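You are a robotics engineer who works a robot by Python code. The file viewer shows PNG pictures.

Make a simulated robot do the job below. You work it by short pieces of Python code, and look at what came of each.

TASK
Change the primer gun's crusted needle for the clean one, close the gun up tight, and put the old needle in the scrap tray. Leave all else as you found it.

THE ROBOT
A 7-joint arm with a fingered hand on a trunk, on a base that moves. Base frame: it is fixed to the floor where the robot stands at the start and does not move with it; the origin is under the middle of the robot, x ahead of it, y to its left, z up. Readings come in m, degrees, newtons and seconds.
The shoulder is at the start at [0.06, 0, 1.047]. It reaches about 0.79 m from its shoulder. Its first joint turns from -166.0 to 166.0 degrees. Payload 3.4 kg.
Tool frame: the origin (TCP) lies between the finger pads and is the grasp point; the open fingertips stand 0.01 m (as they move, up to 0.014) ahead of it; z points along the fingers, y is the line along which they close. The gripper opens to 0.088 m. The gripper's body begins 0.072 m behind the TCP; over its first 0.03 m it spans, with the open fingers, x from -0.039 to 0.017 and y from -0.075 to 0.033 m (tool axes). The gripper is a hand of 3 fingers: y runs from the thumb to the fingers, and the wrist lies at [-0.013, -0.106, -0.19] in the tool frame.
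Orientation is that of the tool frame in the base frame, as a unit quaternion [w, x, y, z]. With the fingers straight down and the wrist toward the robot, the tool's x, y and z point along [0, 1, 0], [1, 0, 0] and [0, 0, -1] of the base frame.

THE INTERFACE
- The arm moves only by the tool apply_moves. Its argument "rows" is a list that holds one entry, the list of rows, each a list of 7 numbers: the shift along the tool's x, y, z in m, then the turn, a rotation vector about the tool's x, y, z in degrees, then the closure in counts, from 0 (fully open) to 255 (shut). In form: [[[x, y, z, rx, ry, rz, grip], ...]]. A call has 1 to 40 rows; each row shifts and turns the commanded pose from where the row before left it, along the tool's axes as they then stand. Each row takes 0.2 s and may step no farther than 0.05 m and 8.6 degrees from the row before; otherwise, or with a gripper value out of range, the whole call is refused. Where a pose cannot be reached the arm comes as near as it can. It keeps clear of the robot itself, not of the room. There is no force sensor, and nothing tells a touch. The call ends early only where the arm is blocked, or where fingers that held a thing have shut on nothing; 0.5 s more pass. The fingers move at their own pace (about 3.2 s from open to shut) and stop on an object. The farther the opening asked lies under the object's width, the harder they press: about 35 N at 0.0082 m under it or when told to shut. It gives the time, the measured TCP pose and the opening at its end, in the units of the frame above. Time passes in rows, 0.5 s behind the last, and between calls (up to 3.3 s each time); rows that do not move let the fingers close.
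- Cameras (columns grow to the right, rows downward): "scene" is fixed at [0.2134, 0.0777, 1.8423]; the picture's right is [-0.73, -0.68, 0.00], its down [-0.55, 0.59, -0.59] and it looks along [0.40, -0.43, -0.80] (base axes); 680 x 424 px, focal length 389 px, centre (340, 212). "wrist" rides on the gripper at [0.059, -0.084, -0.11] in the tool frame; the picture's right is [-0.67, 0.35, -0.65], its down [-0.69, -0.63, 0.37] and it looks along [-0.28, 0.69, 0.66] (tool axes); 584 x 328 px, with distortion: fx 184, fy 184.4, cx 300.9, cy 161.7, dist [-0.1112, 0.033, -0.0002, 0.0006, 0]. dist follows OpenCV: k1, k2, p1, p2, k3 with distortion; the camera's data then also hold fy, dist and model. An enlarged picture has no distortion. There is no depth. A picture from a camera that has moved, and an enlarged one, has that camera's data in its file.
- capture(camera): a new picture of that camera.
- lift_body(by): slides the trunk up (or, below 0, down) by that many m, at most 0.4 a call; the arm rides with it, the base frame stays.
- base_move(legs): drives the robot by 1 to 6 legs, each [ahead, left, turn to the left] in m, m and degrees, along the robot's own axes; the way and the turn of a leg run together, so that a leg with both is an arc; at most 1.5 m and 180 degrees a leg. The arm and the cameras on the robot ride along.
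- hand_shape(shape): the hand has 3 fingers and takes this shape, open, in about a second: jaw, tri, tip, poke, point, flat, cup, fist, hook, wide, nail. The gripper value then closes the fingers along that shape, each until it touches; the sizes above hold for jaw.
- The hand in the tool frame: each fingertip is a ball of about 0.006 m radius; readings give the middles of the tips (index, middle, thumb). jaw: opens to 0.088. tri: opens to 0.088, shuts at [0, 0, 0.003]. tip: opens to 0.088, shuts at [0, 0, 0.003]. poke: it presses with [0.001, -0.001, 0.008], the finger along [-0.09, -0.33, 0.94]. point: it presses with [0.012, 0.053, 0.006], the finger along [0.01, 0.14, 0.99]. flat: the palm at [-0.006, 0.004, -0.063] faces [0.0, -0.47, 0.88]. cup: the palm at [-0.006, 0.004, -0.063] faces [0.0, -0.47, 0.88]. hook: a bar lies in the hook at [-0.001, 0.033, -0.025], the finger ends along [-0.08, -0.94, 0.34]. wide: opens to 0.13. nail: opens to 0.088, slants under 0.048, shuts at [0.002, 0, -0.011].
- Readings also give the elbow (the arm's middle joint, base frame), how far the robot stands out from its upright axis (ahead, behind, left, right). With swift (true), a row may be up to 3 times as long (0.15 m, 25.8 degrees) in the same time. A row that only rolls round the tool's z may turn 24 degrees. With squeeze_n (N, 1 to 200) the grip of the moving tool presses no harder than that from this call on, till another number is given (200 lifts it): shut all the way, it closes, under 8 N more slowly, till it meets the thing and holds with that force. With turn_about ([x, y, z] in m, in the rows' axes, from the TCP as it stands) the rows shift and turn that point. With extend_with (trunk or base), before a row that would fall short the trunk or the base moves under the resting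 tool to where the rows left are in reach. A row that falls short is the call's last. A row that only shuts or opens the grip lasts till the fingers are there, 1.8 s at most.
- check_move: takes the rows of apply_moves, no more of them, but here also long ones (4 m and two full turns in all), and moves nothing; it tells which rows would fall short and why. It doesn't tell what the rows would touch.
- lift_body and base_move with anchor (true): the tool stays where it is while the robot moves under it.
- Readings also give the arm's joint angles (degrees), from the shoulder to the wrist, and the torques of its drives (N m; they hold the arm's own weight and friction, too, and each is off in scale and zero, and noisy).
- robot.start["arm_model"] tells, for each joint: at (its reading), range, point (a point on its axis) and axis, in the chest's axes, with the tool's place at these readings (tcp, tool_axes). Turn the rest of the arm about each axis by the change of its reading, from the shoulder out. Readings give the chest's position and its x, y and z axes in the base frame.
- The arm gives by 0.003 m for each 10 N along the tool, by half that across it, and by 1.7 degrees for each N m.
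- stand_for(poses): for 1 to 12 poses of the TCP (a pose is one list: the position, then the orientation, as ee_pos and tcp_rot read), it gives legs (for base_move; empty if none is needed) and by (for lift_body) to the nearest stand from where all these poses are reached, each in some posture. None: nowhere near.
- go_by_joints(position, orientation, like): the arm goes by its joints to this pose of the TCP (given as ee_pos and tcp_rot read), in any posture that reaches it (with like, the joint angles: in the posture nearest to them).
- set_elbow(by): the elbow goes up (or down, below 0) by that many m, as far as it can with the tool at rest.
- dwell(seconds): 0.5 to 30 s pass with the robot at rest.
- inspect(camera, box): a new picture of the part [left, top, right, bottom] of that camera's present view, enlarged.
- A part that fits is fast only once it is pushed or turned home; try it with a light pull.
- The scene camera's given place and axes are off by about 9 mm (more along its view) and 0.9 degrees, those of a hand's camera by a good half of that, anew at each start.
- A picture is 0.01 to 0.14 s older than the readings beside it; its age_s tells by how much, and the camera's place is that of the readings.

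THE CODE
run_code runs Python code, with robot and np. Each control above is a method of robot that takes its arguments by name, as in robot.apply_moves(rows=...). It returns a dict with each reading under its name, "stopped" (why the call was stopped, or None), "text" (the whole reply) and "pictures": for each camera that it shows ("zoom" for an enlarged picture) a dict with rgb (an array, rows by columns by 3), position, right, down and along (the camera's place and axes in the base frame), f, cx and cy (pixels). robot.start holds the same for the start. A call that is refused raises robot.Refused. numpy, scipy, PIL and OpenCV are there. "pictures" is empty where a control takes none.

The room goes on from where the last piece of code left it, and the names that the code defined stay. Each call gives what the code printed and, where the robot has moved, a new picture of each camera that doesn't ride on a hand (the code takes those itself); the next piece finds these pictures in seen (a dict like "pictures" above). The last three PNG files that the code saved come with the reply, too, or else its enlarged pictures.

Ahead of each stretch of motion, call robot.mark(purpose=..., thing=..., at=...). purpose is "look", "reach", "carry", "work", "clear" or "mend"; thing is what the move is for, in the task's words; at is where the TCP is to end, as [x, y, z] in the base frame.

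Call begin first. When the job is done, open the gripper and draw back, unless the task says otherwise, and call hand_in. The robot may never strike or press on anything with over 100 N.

Request:
begin()

```text
The code runs in /workdir/runs/start0.
t: 0.0
ee_pos: [0.2467, -0.2934, 1.2612]
tcp_rot: [0.001, 0.708, 0.707, 0.001]
opening: 0.0877
shape: jaw
fingertips: [[0.0047, 0.0482, 0.0024], [-0.0091, 0.0501, 0.0031], [-0.0007, -0.0493, 0.0007]]
joint angles: [-41.4, -35.1, -67.7, 67.3, -13.5, 92.5, -36.7]
joint torques: [0.47, 4.65, 2.82, -3.52, 0.28, -0.29, 0.04]
elbow: [-0.0227, -0.1132, 1.2674]
trunk travel left (down, up): [-0.52, 0.07]
robot x, y, heading: [0.0021, 0.0032, -0.3]
stands out: [0.311, 0.245, 0.237, 0.356]
chest position: [-0.0013, -0.0001, 1.0476]
chest axes: [[1.0, 0.0, 0.0009], [0.0, 1.0, 0.0], [-0.0009, 0.0, 1.0]]
at 0 s; pictures: scene
```

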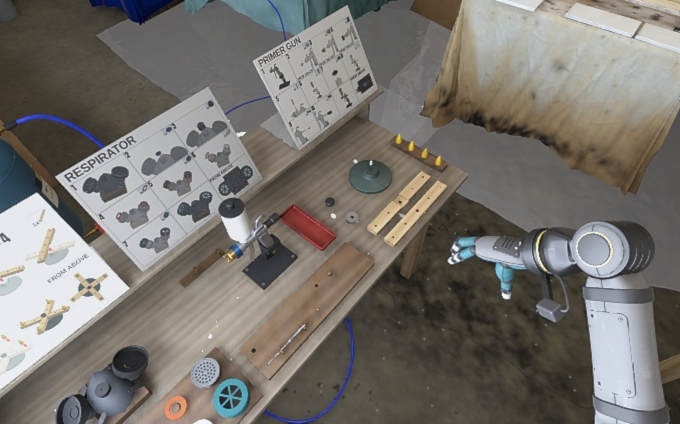

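```python
from PIL import Image
print(robot.start.keys())
print(robot.start['text'])
print(robot.start['arm_model'])
def zoom(cam, box, name):
    r = robot.inspect(camera=cam, box=box)
    p = r['pictures']['zoom']
    Image.fromarray(p['rgb']).save(name)
    return p
p=zoom('scene',[245,0,385,150],'sheet.png'); print(p['rgb'].shape, {k:v for k,v in p.items() if k!='rgb'})
p=zoom('scene',[170,180,350,300],'gun.png')
p=zoom('scene',[230,230,390,390],'board.png')
```

```text
dict_keys(['stopped', 'text', 't', 'ee_pos', 'tcp_rot', 'opening', 'shape', 'fingertips', 'joint angles', 'joint torques', 'elbow', 'trunk travel left (down, up)', 'robot x, y, heading', 'stands out', 'chest position', 'chest axes', 'pictures', 'arm_model'])
t: 0.0
ee_pos: [0.2467, -0.2934, 1.2612]
tcp_rot: [0.001, 0.708, 0.707, 0.001]
opening: 0.0877
shape: jaw
fingertips: [[0.0047, 0.0482, 0.0024], [-0.0091, 0.0501, 0.0031], [-0.0007, -0.0493, 0.0007]]
joint angles: [-41.4, -35.1, -67.7, 67.3, -13.5, 92.5, -36.7]
joint torques: [0.47, 4.65, 2.82, -3.52, 0.28, -0.29, 0.04]
elbow: [-0.0227, -0.1132, 1.2674]
trunk travel left (down, up): [-0.52, 0.07]
robot x, y, heading: [0.0021, 0.0032, -0.3]
stands out: [0.311, 0.245, 0.237, 0.356]
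chest position: [-0.0013, -0.0001, 1.0476]
chest axes: [[1.0, 0.0, 0.0009], [0.0, 1.0, 0.0], [-0.0009, 0.0, 1.0]]
{'at': [-41.4, -35.07, -67.69, 67.3, -13.52, 92.52, -36.69], 'range': [[-164.0, 164.0], [-84.0, 118.0], [-147.0, 147.0], [2.0, 147.0], [-164.0, 164.0], [-115.0, 115.0], [-172.0, 172.0]], 'point': [[0.0608, 0.0, -0.1532], [0.061, 0.0, 0.0003], [0.0274, -0.0297, 0.0643], [-0.0221, -0.1156, 0.221], [0.0141, -0.1806, 0.2953], [0.1437, -0.3067, 0.4044], [0.1858, -0.3067, 0.3485]], 'axis': [[-0.0009, 0.0, -1.0], [-0.6613, 0.7501, 0.0006], [-0.4302, -0.38, 0.8189], [0.3174, 0.7855, 0.5312], [0.6136, -0.5973, 0.5165], [0.4777, 0.8016, 0.3595], [0.6011, 0.0002, -0.7992]], 'slides': [False, False, False, False, False, False, False], 'tcp': [0.2495, -0.294, 0.2145], 'tool_axes': [[0.0002, 1.0, 0.0004], [1.0, -0.0002, -0.0009], [-0.0009, 0.0004, -1.0]]}
(424, 680, 3) {'position': array([0.2134, 0.0777, 1.8423]), 'right': array([-0.7322, -0.6811,  0.    ]), 'down': array([-0.5481,  0.5891, -0.5937]), 'along': array([ 0.4044, -0.4347, -0.8047]), 'f': 1099.3, 'cx': 410.7, 'cy': 599.3, 'age_s': 0.106}
at 0 s; pictures: sheet.png, gun.png, board.png
```

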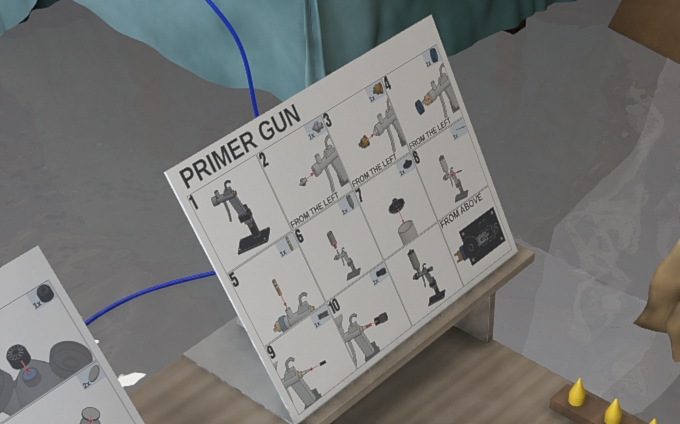

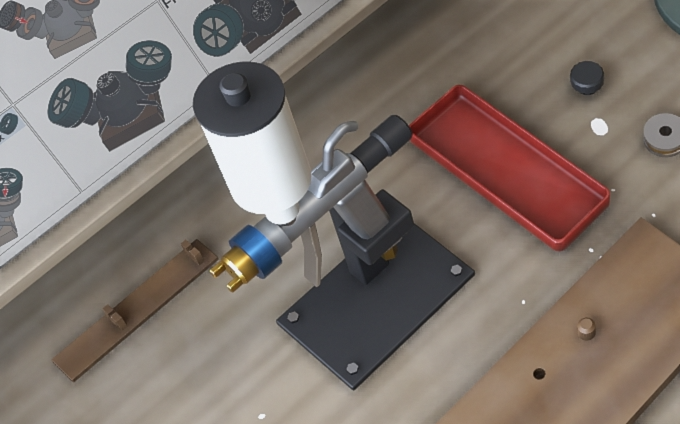

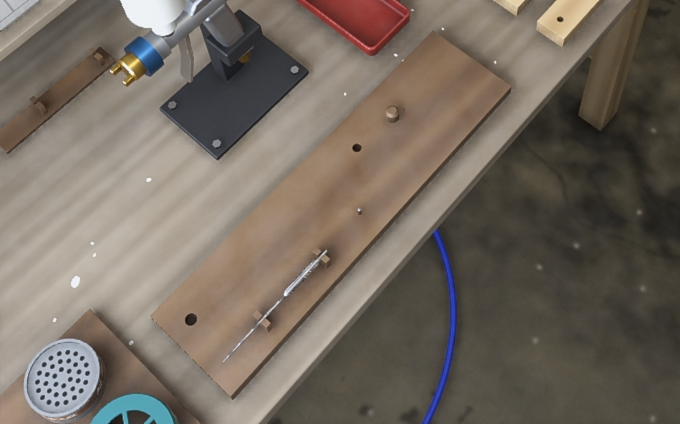

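```python
def zoom(cam, box, name, s=2):
    r = robot.inspect(camera=cam, box=box)
    p = r['pictures']['zoom']
    im=Image.fromarray(p['rgb'])
    if s!=1: im=im.resize((im.width*s,im.height*s),Image.BICUBIC)
    im.save(name)
    return p
p=zoom('scene',[275,95,345,150],'a.png')
p=zoom('scene',[320,35,385,105],'b.png')
p=zoom('scene',[250,5,360,100],'c.png')
```

```text
at 0 s; pictures: a.png, b.png, c.png
```

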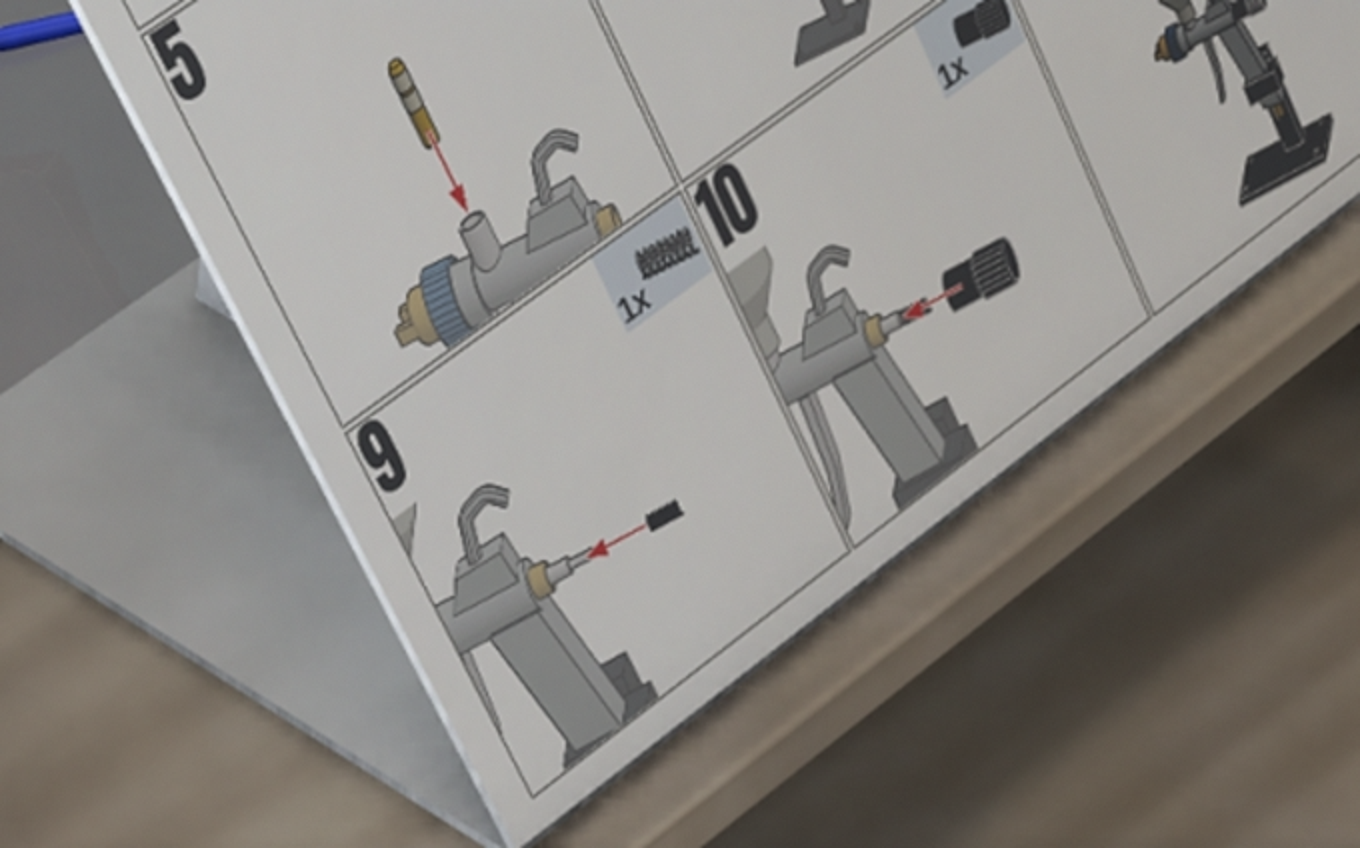

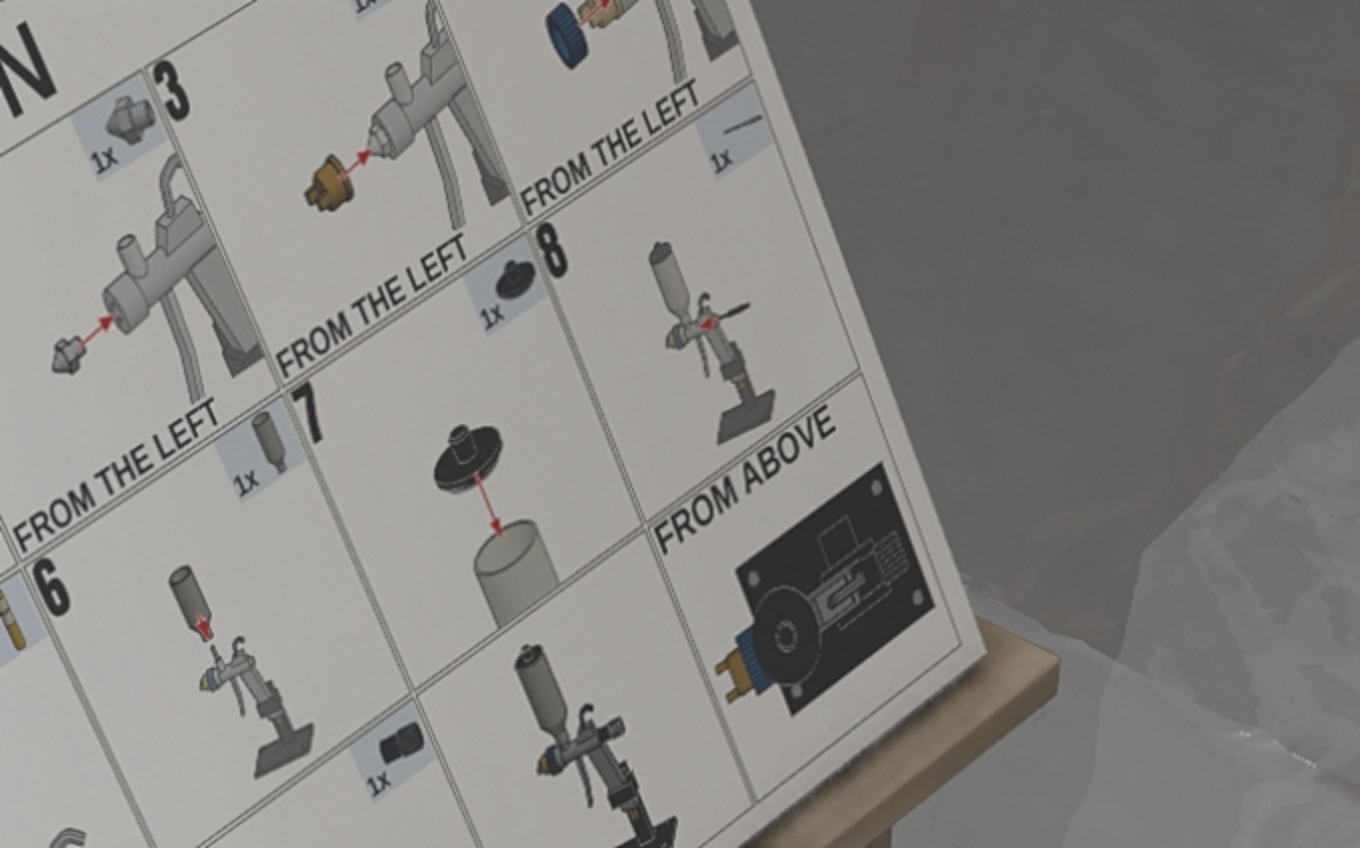

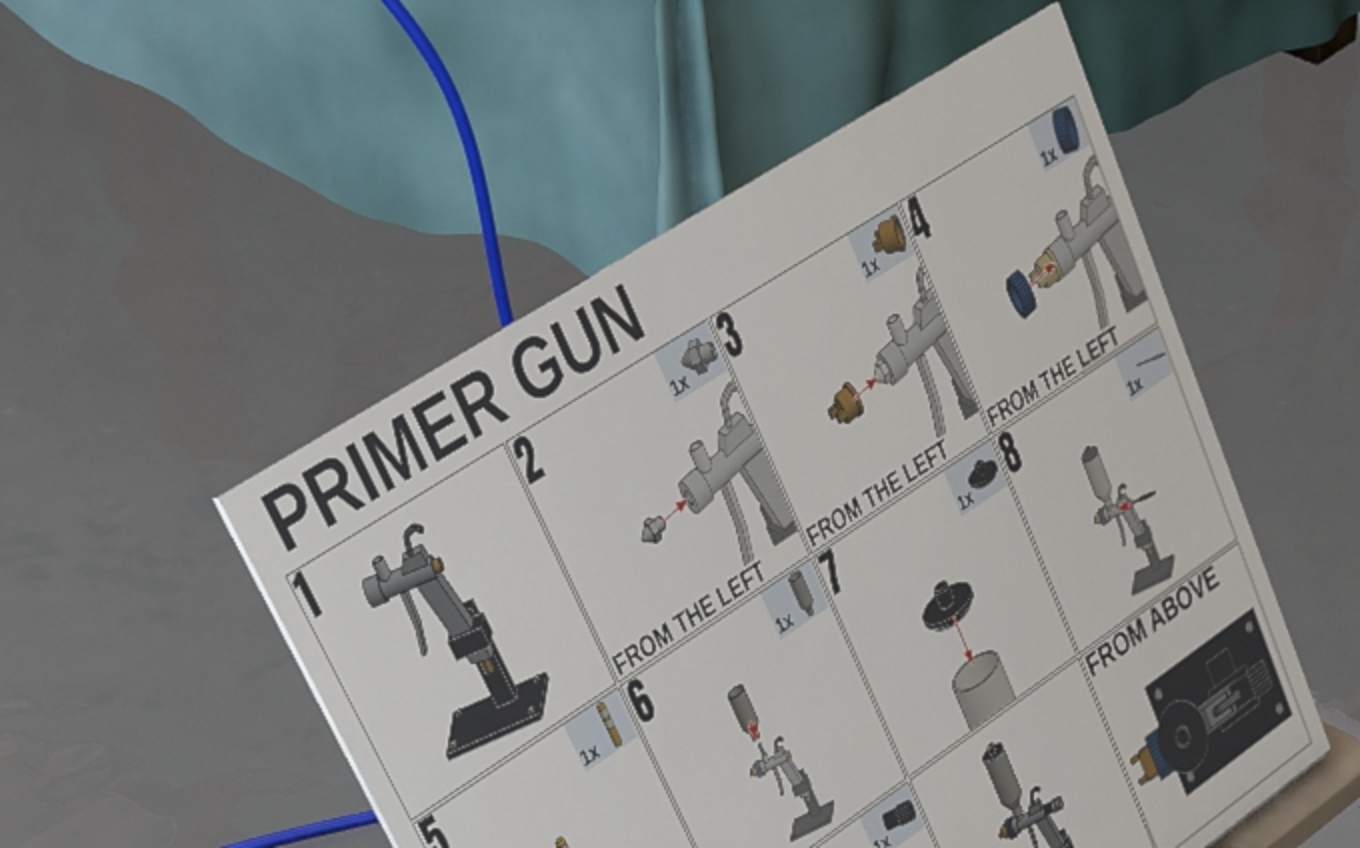

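```python
p1=zoom('scene',[225,200,305,260],'a.png')
p2=zoom('scene',[255,315,325,375],'b.png')
p3=zoom('scene',[295,255,355,320],'c.png')
for p in (p1,p2,p3): print({k:v for k,v in p.items() if k!='rgb'})
```

```text
{'position': array([0.2134, 0.0777, 1.8423]), 'right': array([-0.7322, -0.6811,  0.    ]), 'down': array([-0.5481,  0.5891, -0.5937]), 'along': array([ 0.4044, -0.4347, -0.8047]), 'f': 2748.3, 'cx': 870.0, 'cy': 84.8, 'age_s': 0.106}
{'position': array([0.2134, 0.0777, 1.8423]), 'right': array([-0.7322, -0.6811,  0.    ]), 'down': array([-0.5481,  0.5891, -0.5937]), 'along': array([ 0.4044, -0.4347, -0.8047]), 'f': 2748.3, 'cx': 693.3, 'cy': -727.9, 'age_s': 0.106}
{'position': array([0.2134, 0.0777, 1.8423]), 'right': array([-0.7322, -0.6811,  0.    ]), 'down': array([-0.5481,  0.5891, -0.5937]), 'along': array([ 0.4044, -0.4347, -0.8047]), 'f': 2536.9, 'cx': 437.8, 'cy': -280.5, 'age_s': 0.106}
at 0 s; pictures: a.png, b.png, c.png
```

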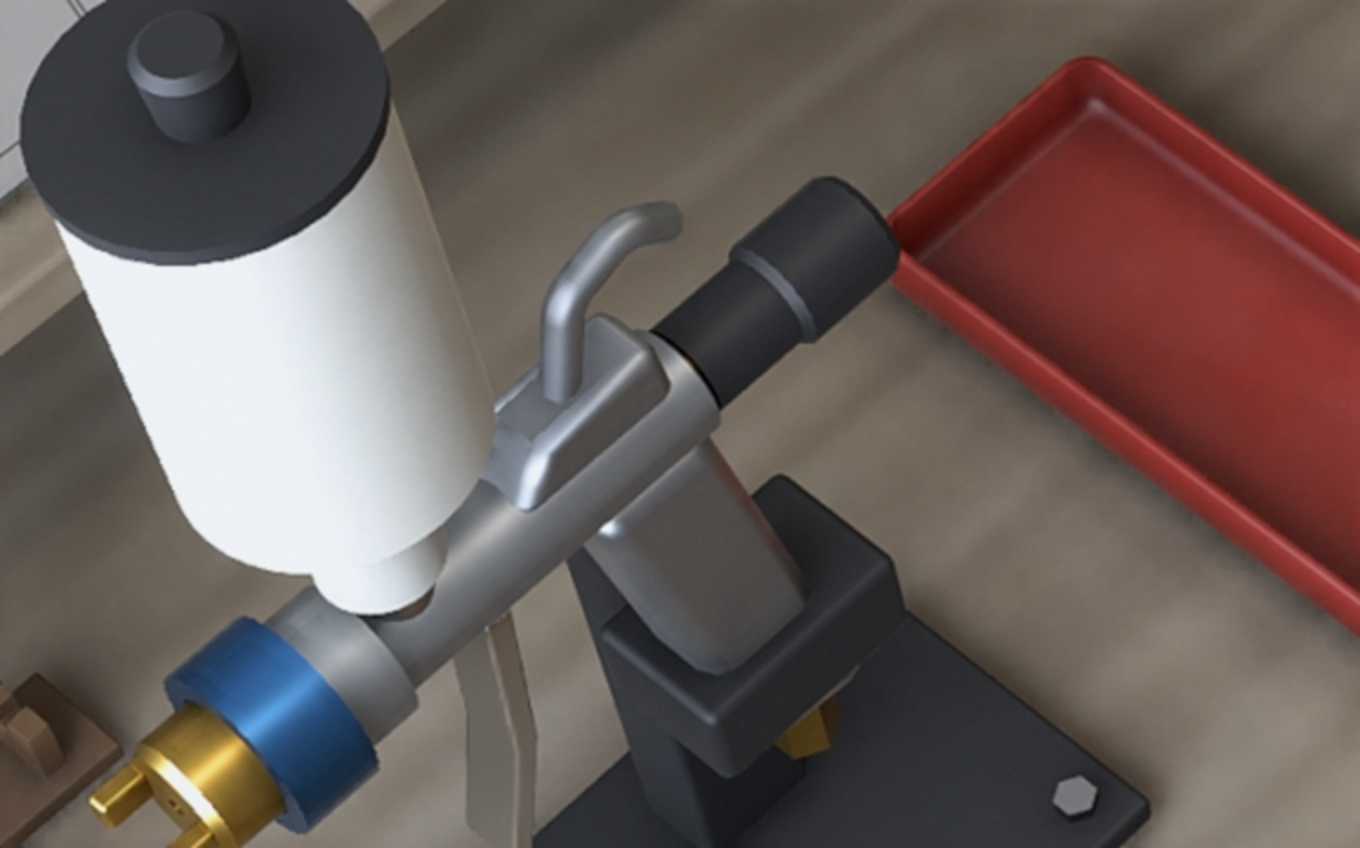

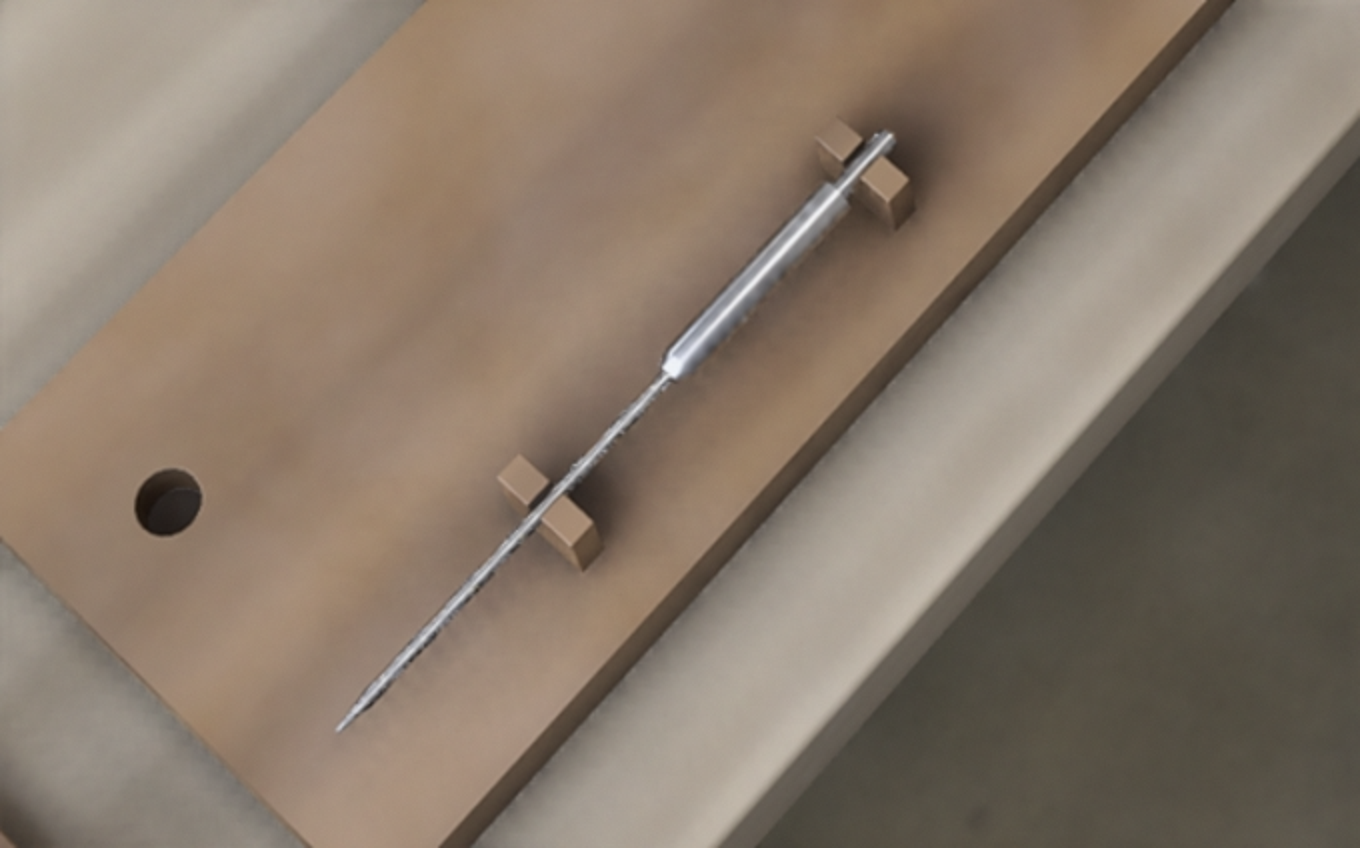

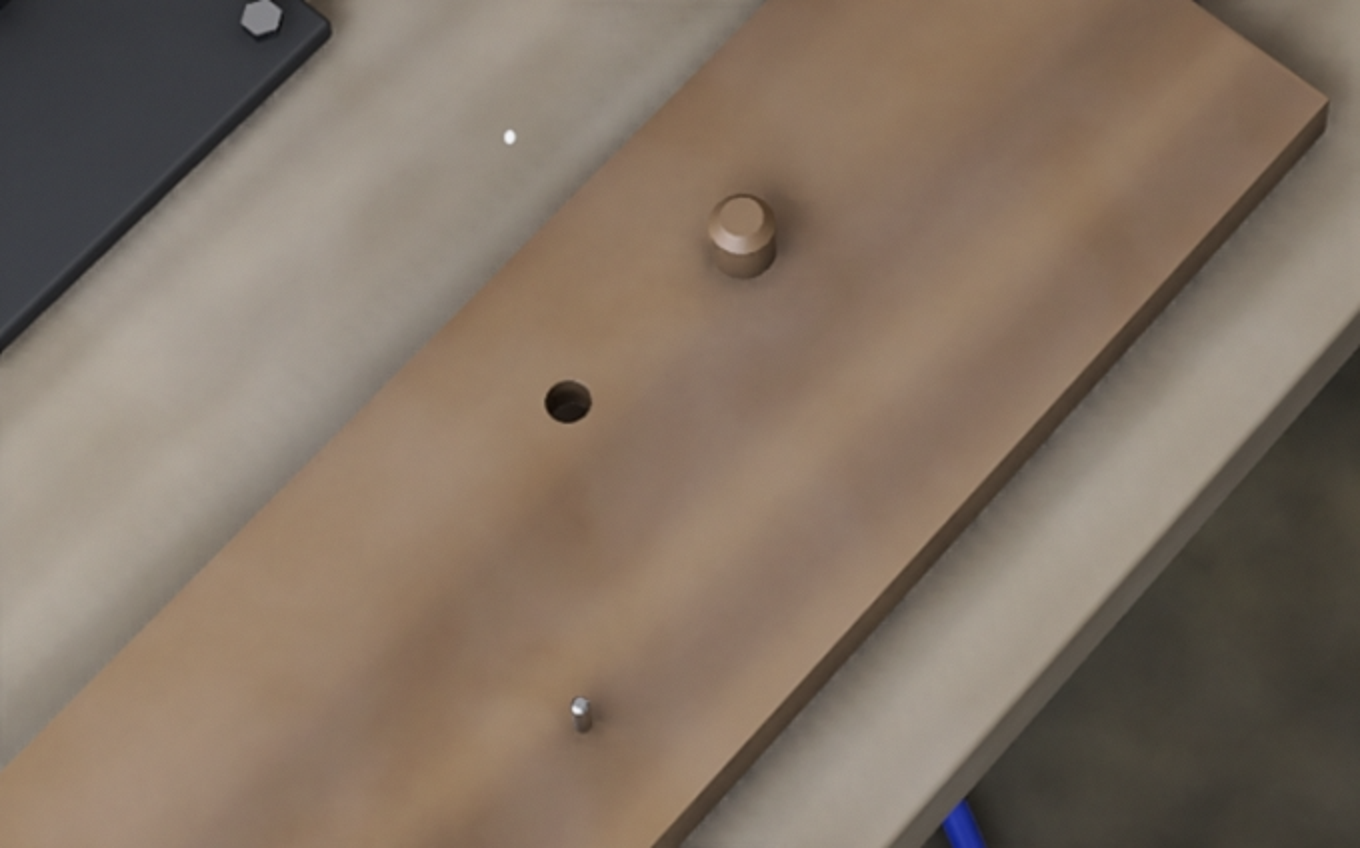

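```python
r=robot.capture(camera='wrist'); w0=r['pictures']['wrist']
print({k:v for k,v in w0.items() if k!='rgb'})
Image.fromarray(w0['rgb']).resize((1168,656),Image.BICUBIC).save('a.png')
r=robot.capture(camera='scene'); s0=r['pictures']['scene']
print({k:v for k,v in s0.items() if k!='rgb'})
Image.fromarray(s0['rgb']).resize((1360,848),Image.BICUBIC).save('b.png')
p=zoom('scene',[430,200,600,330],'c.png')
```

```text
{'position': array([ 0.1636, -0.2346,  1.3713]), 'right': array([ 0.3458, -0.6704,  0.6565]), 'down': array([-0.63  , -0.6844, -0.367 ]), 'along': array([ 0.6954, -0.2867, -0.659 ]), 'f': 184.0, 'cx': 300.9, 'cy': 161.7, 'fy': 184.4, 'dist': array([-0.1112,  0.033 , -0.0002,  0.0006,  0.    ]), 'model': 'radial', 'age_s': 0.11}
{'position': array([0.2134, 0.0777, 1.8423]), 'right': array([-0.7322, -0.6811,  0.    ]), 'down': array([-0.5481,  0.5891, -0.5937]), 'along': array([ 0.4044, -0.4347, -0.8047]), 'f': 388.9, 'cx': 340.0, 'cy': 212.0, 'age_s': 0.106}
at 0 s; pictures: a.png, b.png, c.png
```

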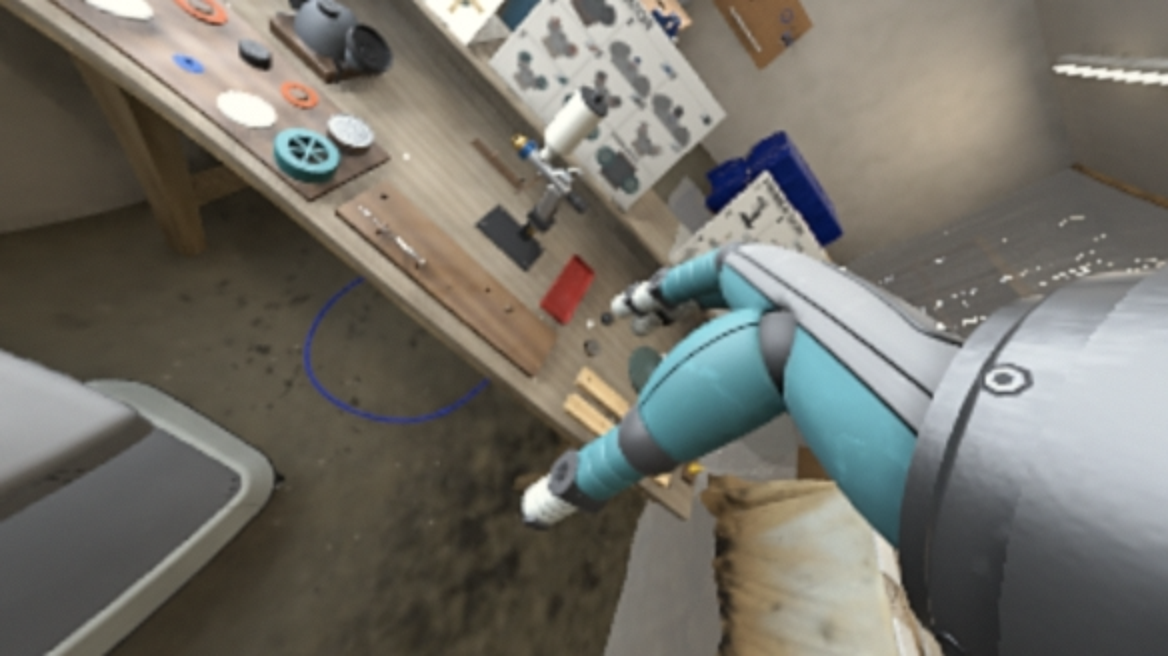

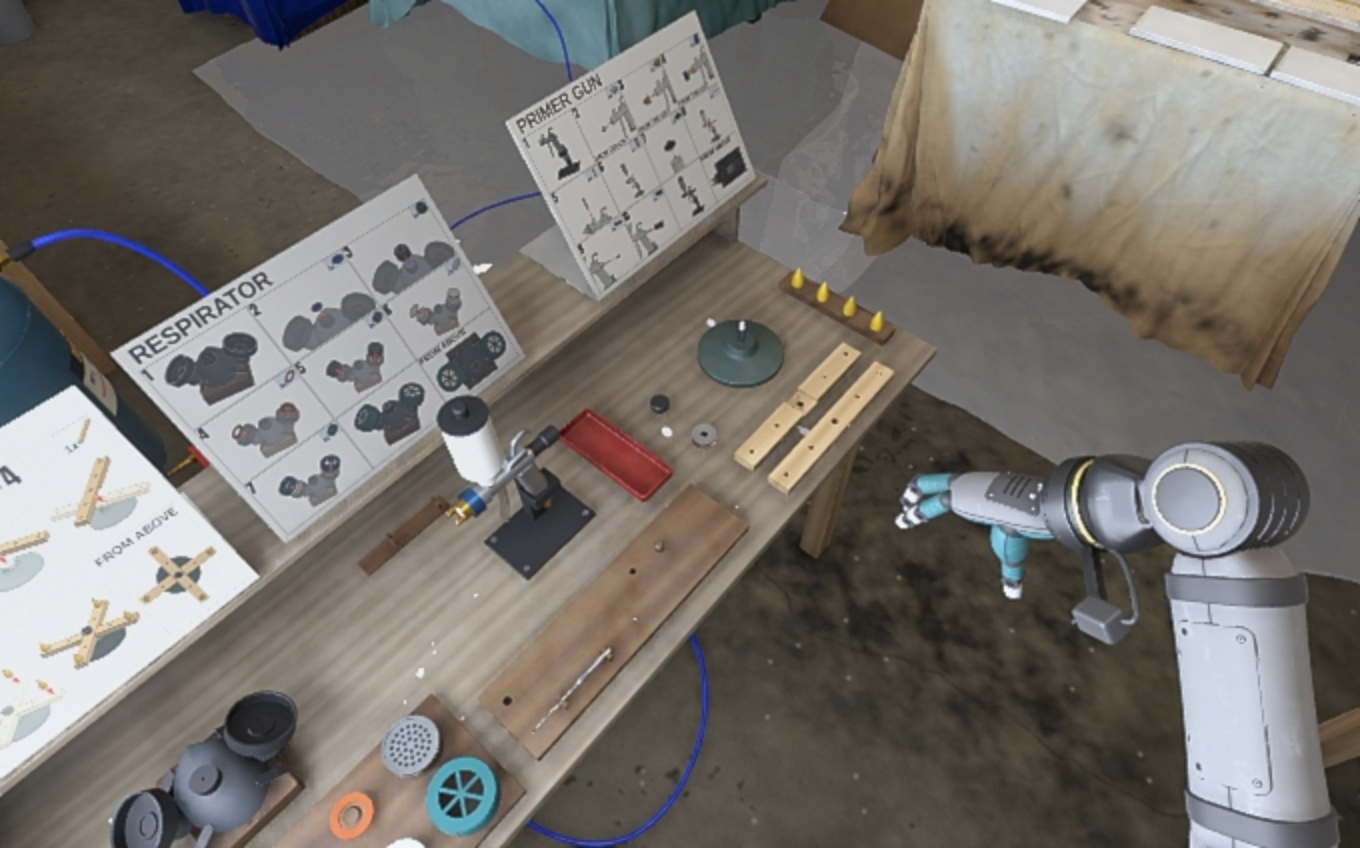

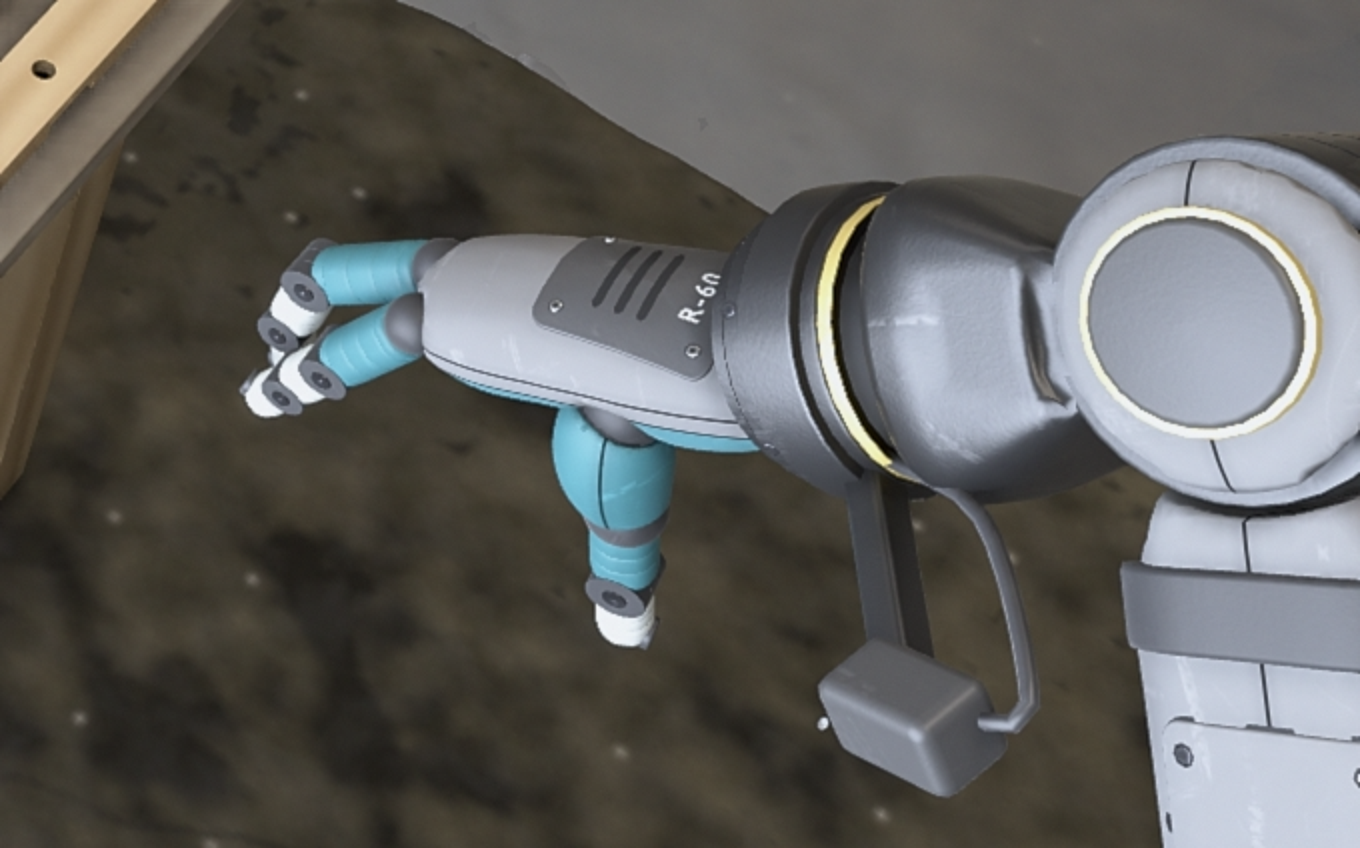

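```python
import cv2, pickle
from scipy.spatial.transform import Rotation as Rot
P={}
def Z(cam, box, key, name=None, s=2):
    p=zoom(cam,box,name or key+'.png',s); p['s']=s; p['cam']=cam; P[key]=p; return p
def cam(p): return {k:v for k,v in p.items() if k!='rgb'}
Z('wrist',[230,35,320,140],'w0gun')
Z('wrist',[160,85,230,145],'w0needle')
Z('wrist',[225,120,305,195],'w0peg')
for k in P: print(k,P[k]['rgb'].shape,cam(P[k]))
```

```text
w0gun (327, 584, 3) {'position': array([ 0.1636, -0.2346,  1.3713]), 'right': array([ 0.3458, -0.6704,  0.6565]), 'down': array([-0.63  , -0.6844, -0.367 ]), 'along': array([ 0.6954, -0.2867, -0.659 ]), 'f': 533.2, 'cx': 372.5, 'cy': 390.2, 'age_s': 0.11, 's': 2, 'cam': 'wrist'}
w0needle (327, 584, 3) {'position': array([ 0.1636, -0.2346,  1.3713]), 'right': array([ 0.3458, -0.6704,  0.6565]), 'down': array([-0.63  , -0.6844, -0.367 ]), 'along': array([ 0.6954, -0.2867, -0.659 ]), 'f': 918.8, 'cx': 852.1, 'cy': 411.8, 'age_s': 0.11, 's': 2, 'cam': 'wrist'}
w0peg (327, 584, 3) {'position': array([ 0.1636, -0.2346,  1.3713]), 'right': array([ 0.3458, -0.6704,  0.6565]), 'down': array([-0.63  , -0.6844, -0.367 ]), 'along': array([ 0.6954, -0.2867, -0.659 ]), 'f': 785.5, 'cx': 449.4, 'cy': 181.8, 'age_s': 0.11, 's': 2, 'cam': 'wrist'}
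at 0 s; pictures: w0gun.png, w0needle.png, w0peg.png
```

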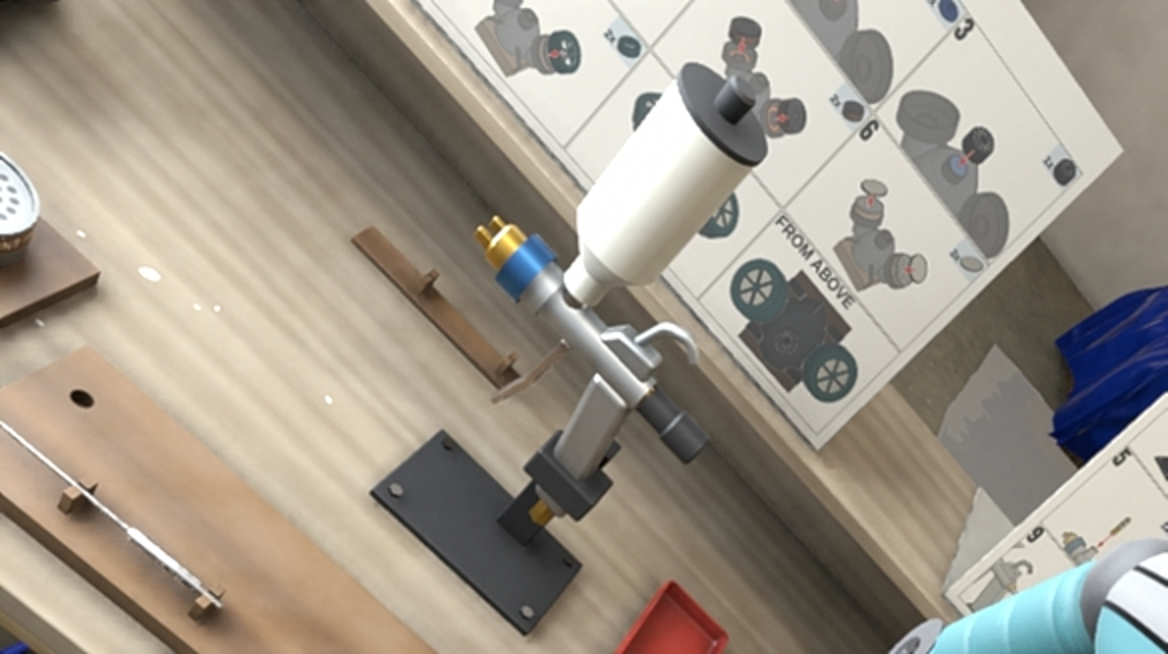

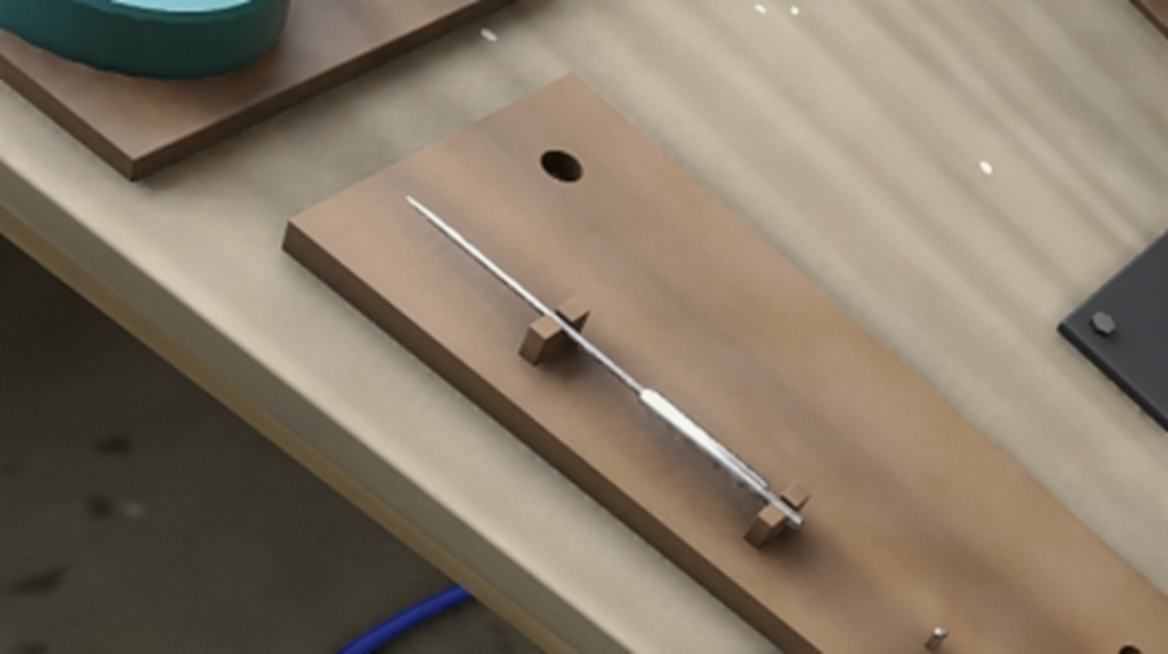

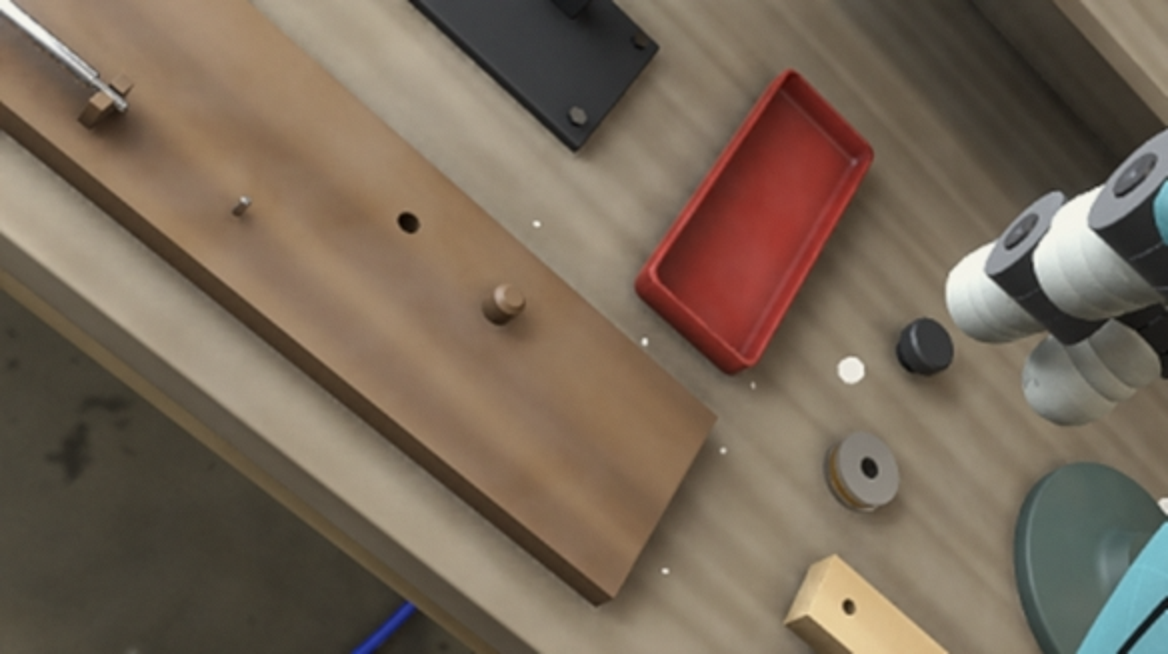

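```python
Z('scene',[195,300,305,370],'sA')
Z('scene',[280,230,390,300],'sB')
Z('scene',[200,205,310,295],'sC')
for k in ['sA','sB','sC']: print(k,P[k]['f'],P[k]['cx'],P[k]['cy'])
```

```text
sA 2355.7 885.1 -533.0
sB 2355.7 370.3 -109.0
sC 1832.2 740.4 33.0
at 0 s; pictures: sA.png, sB.png, sC.png
```

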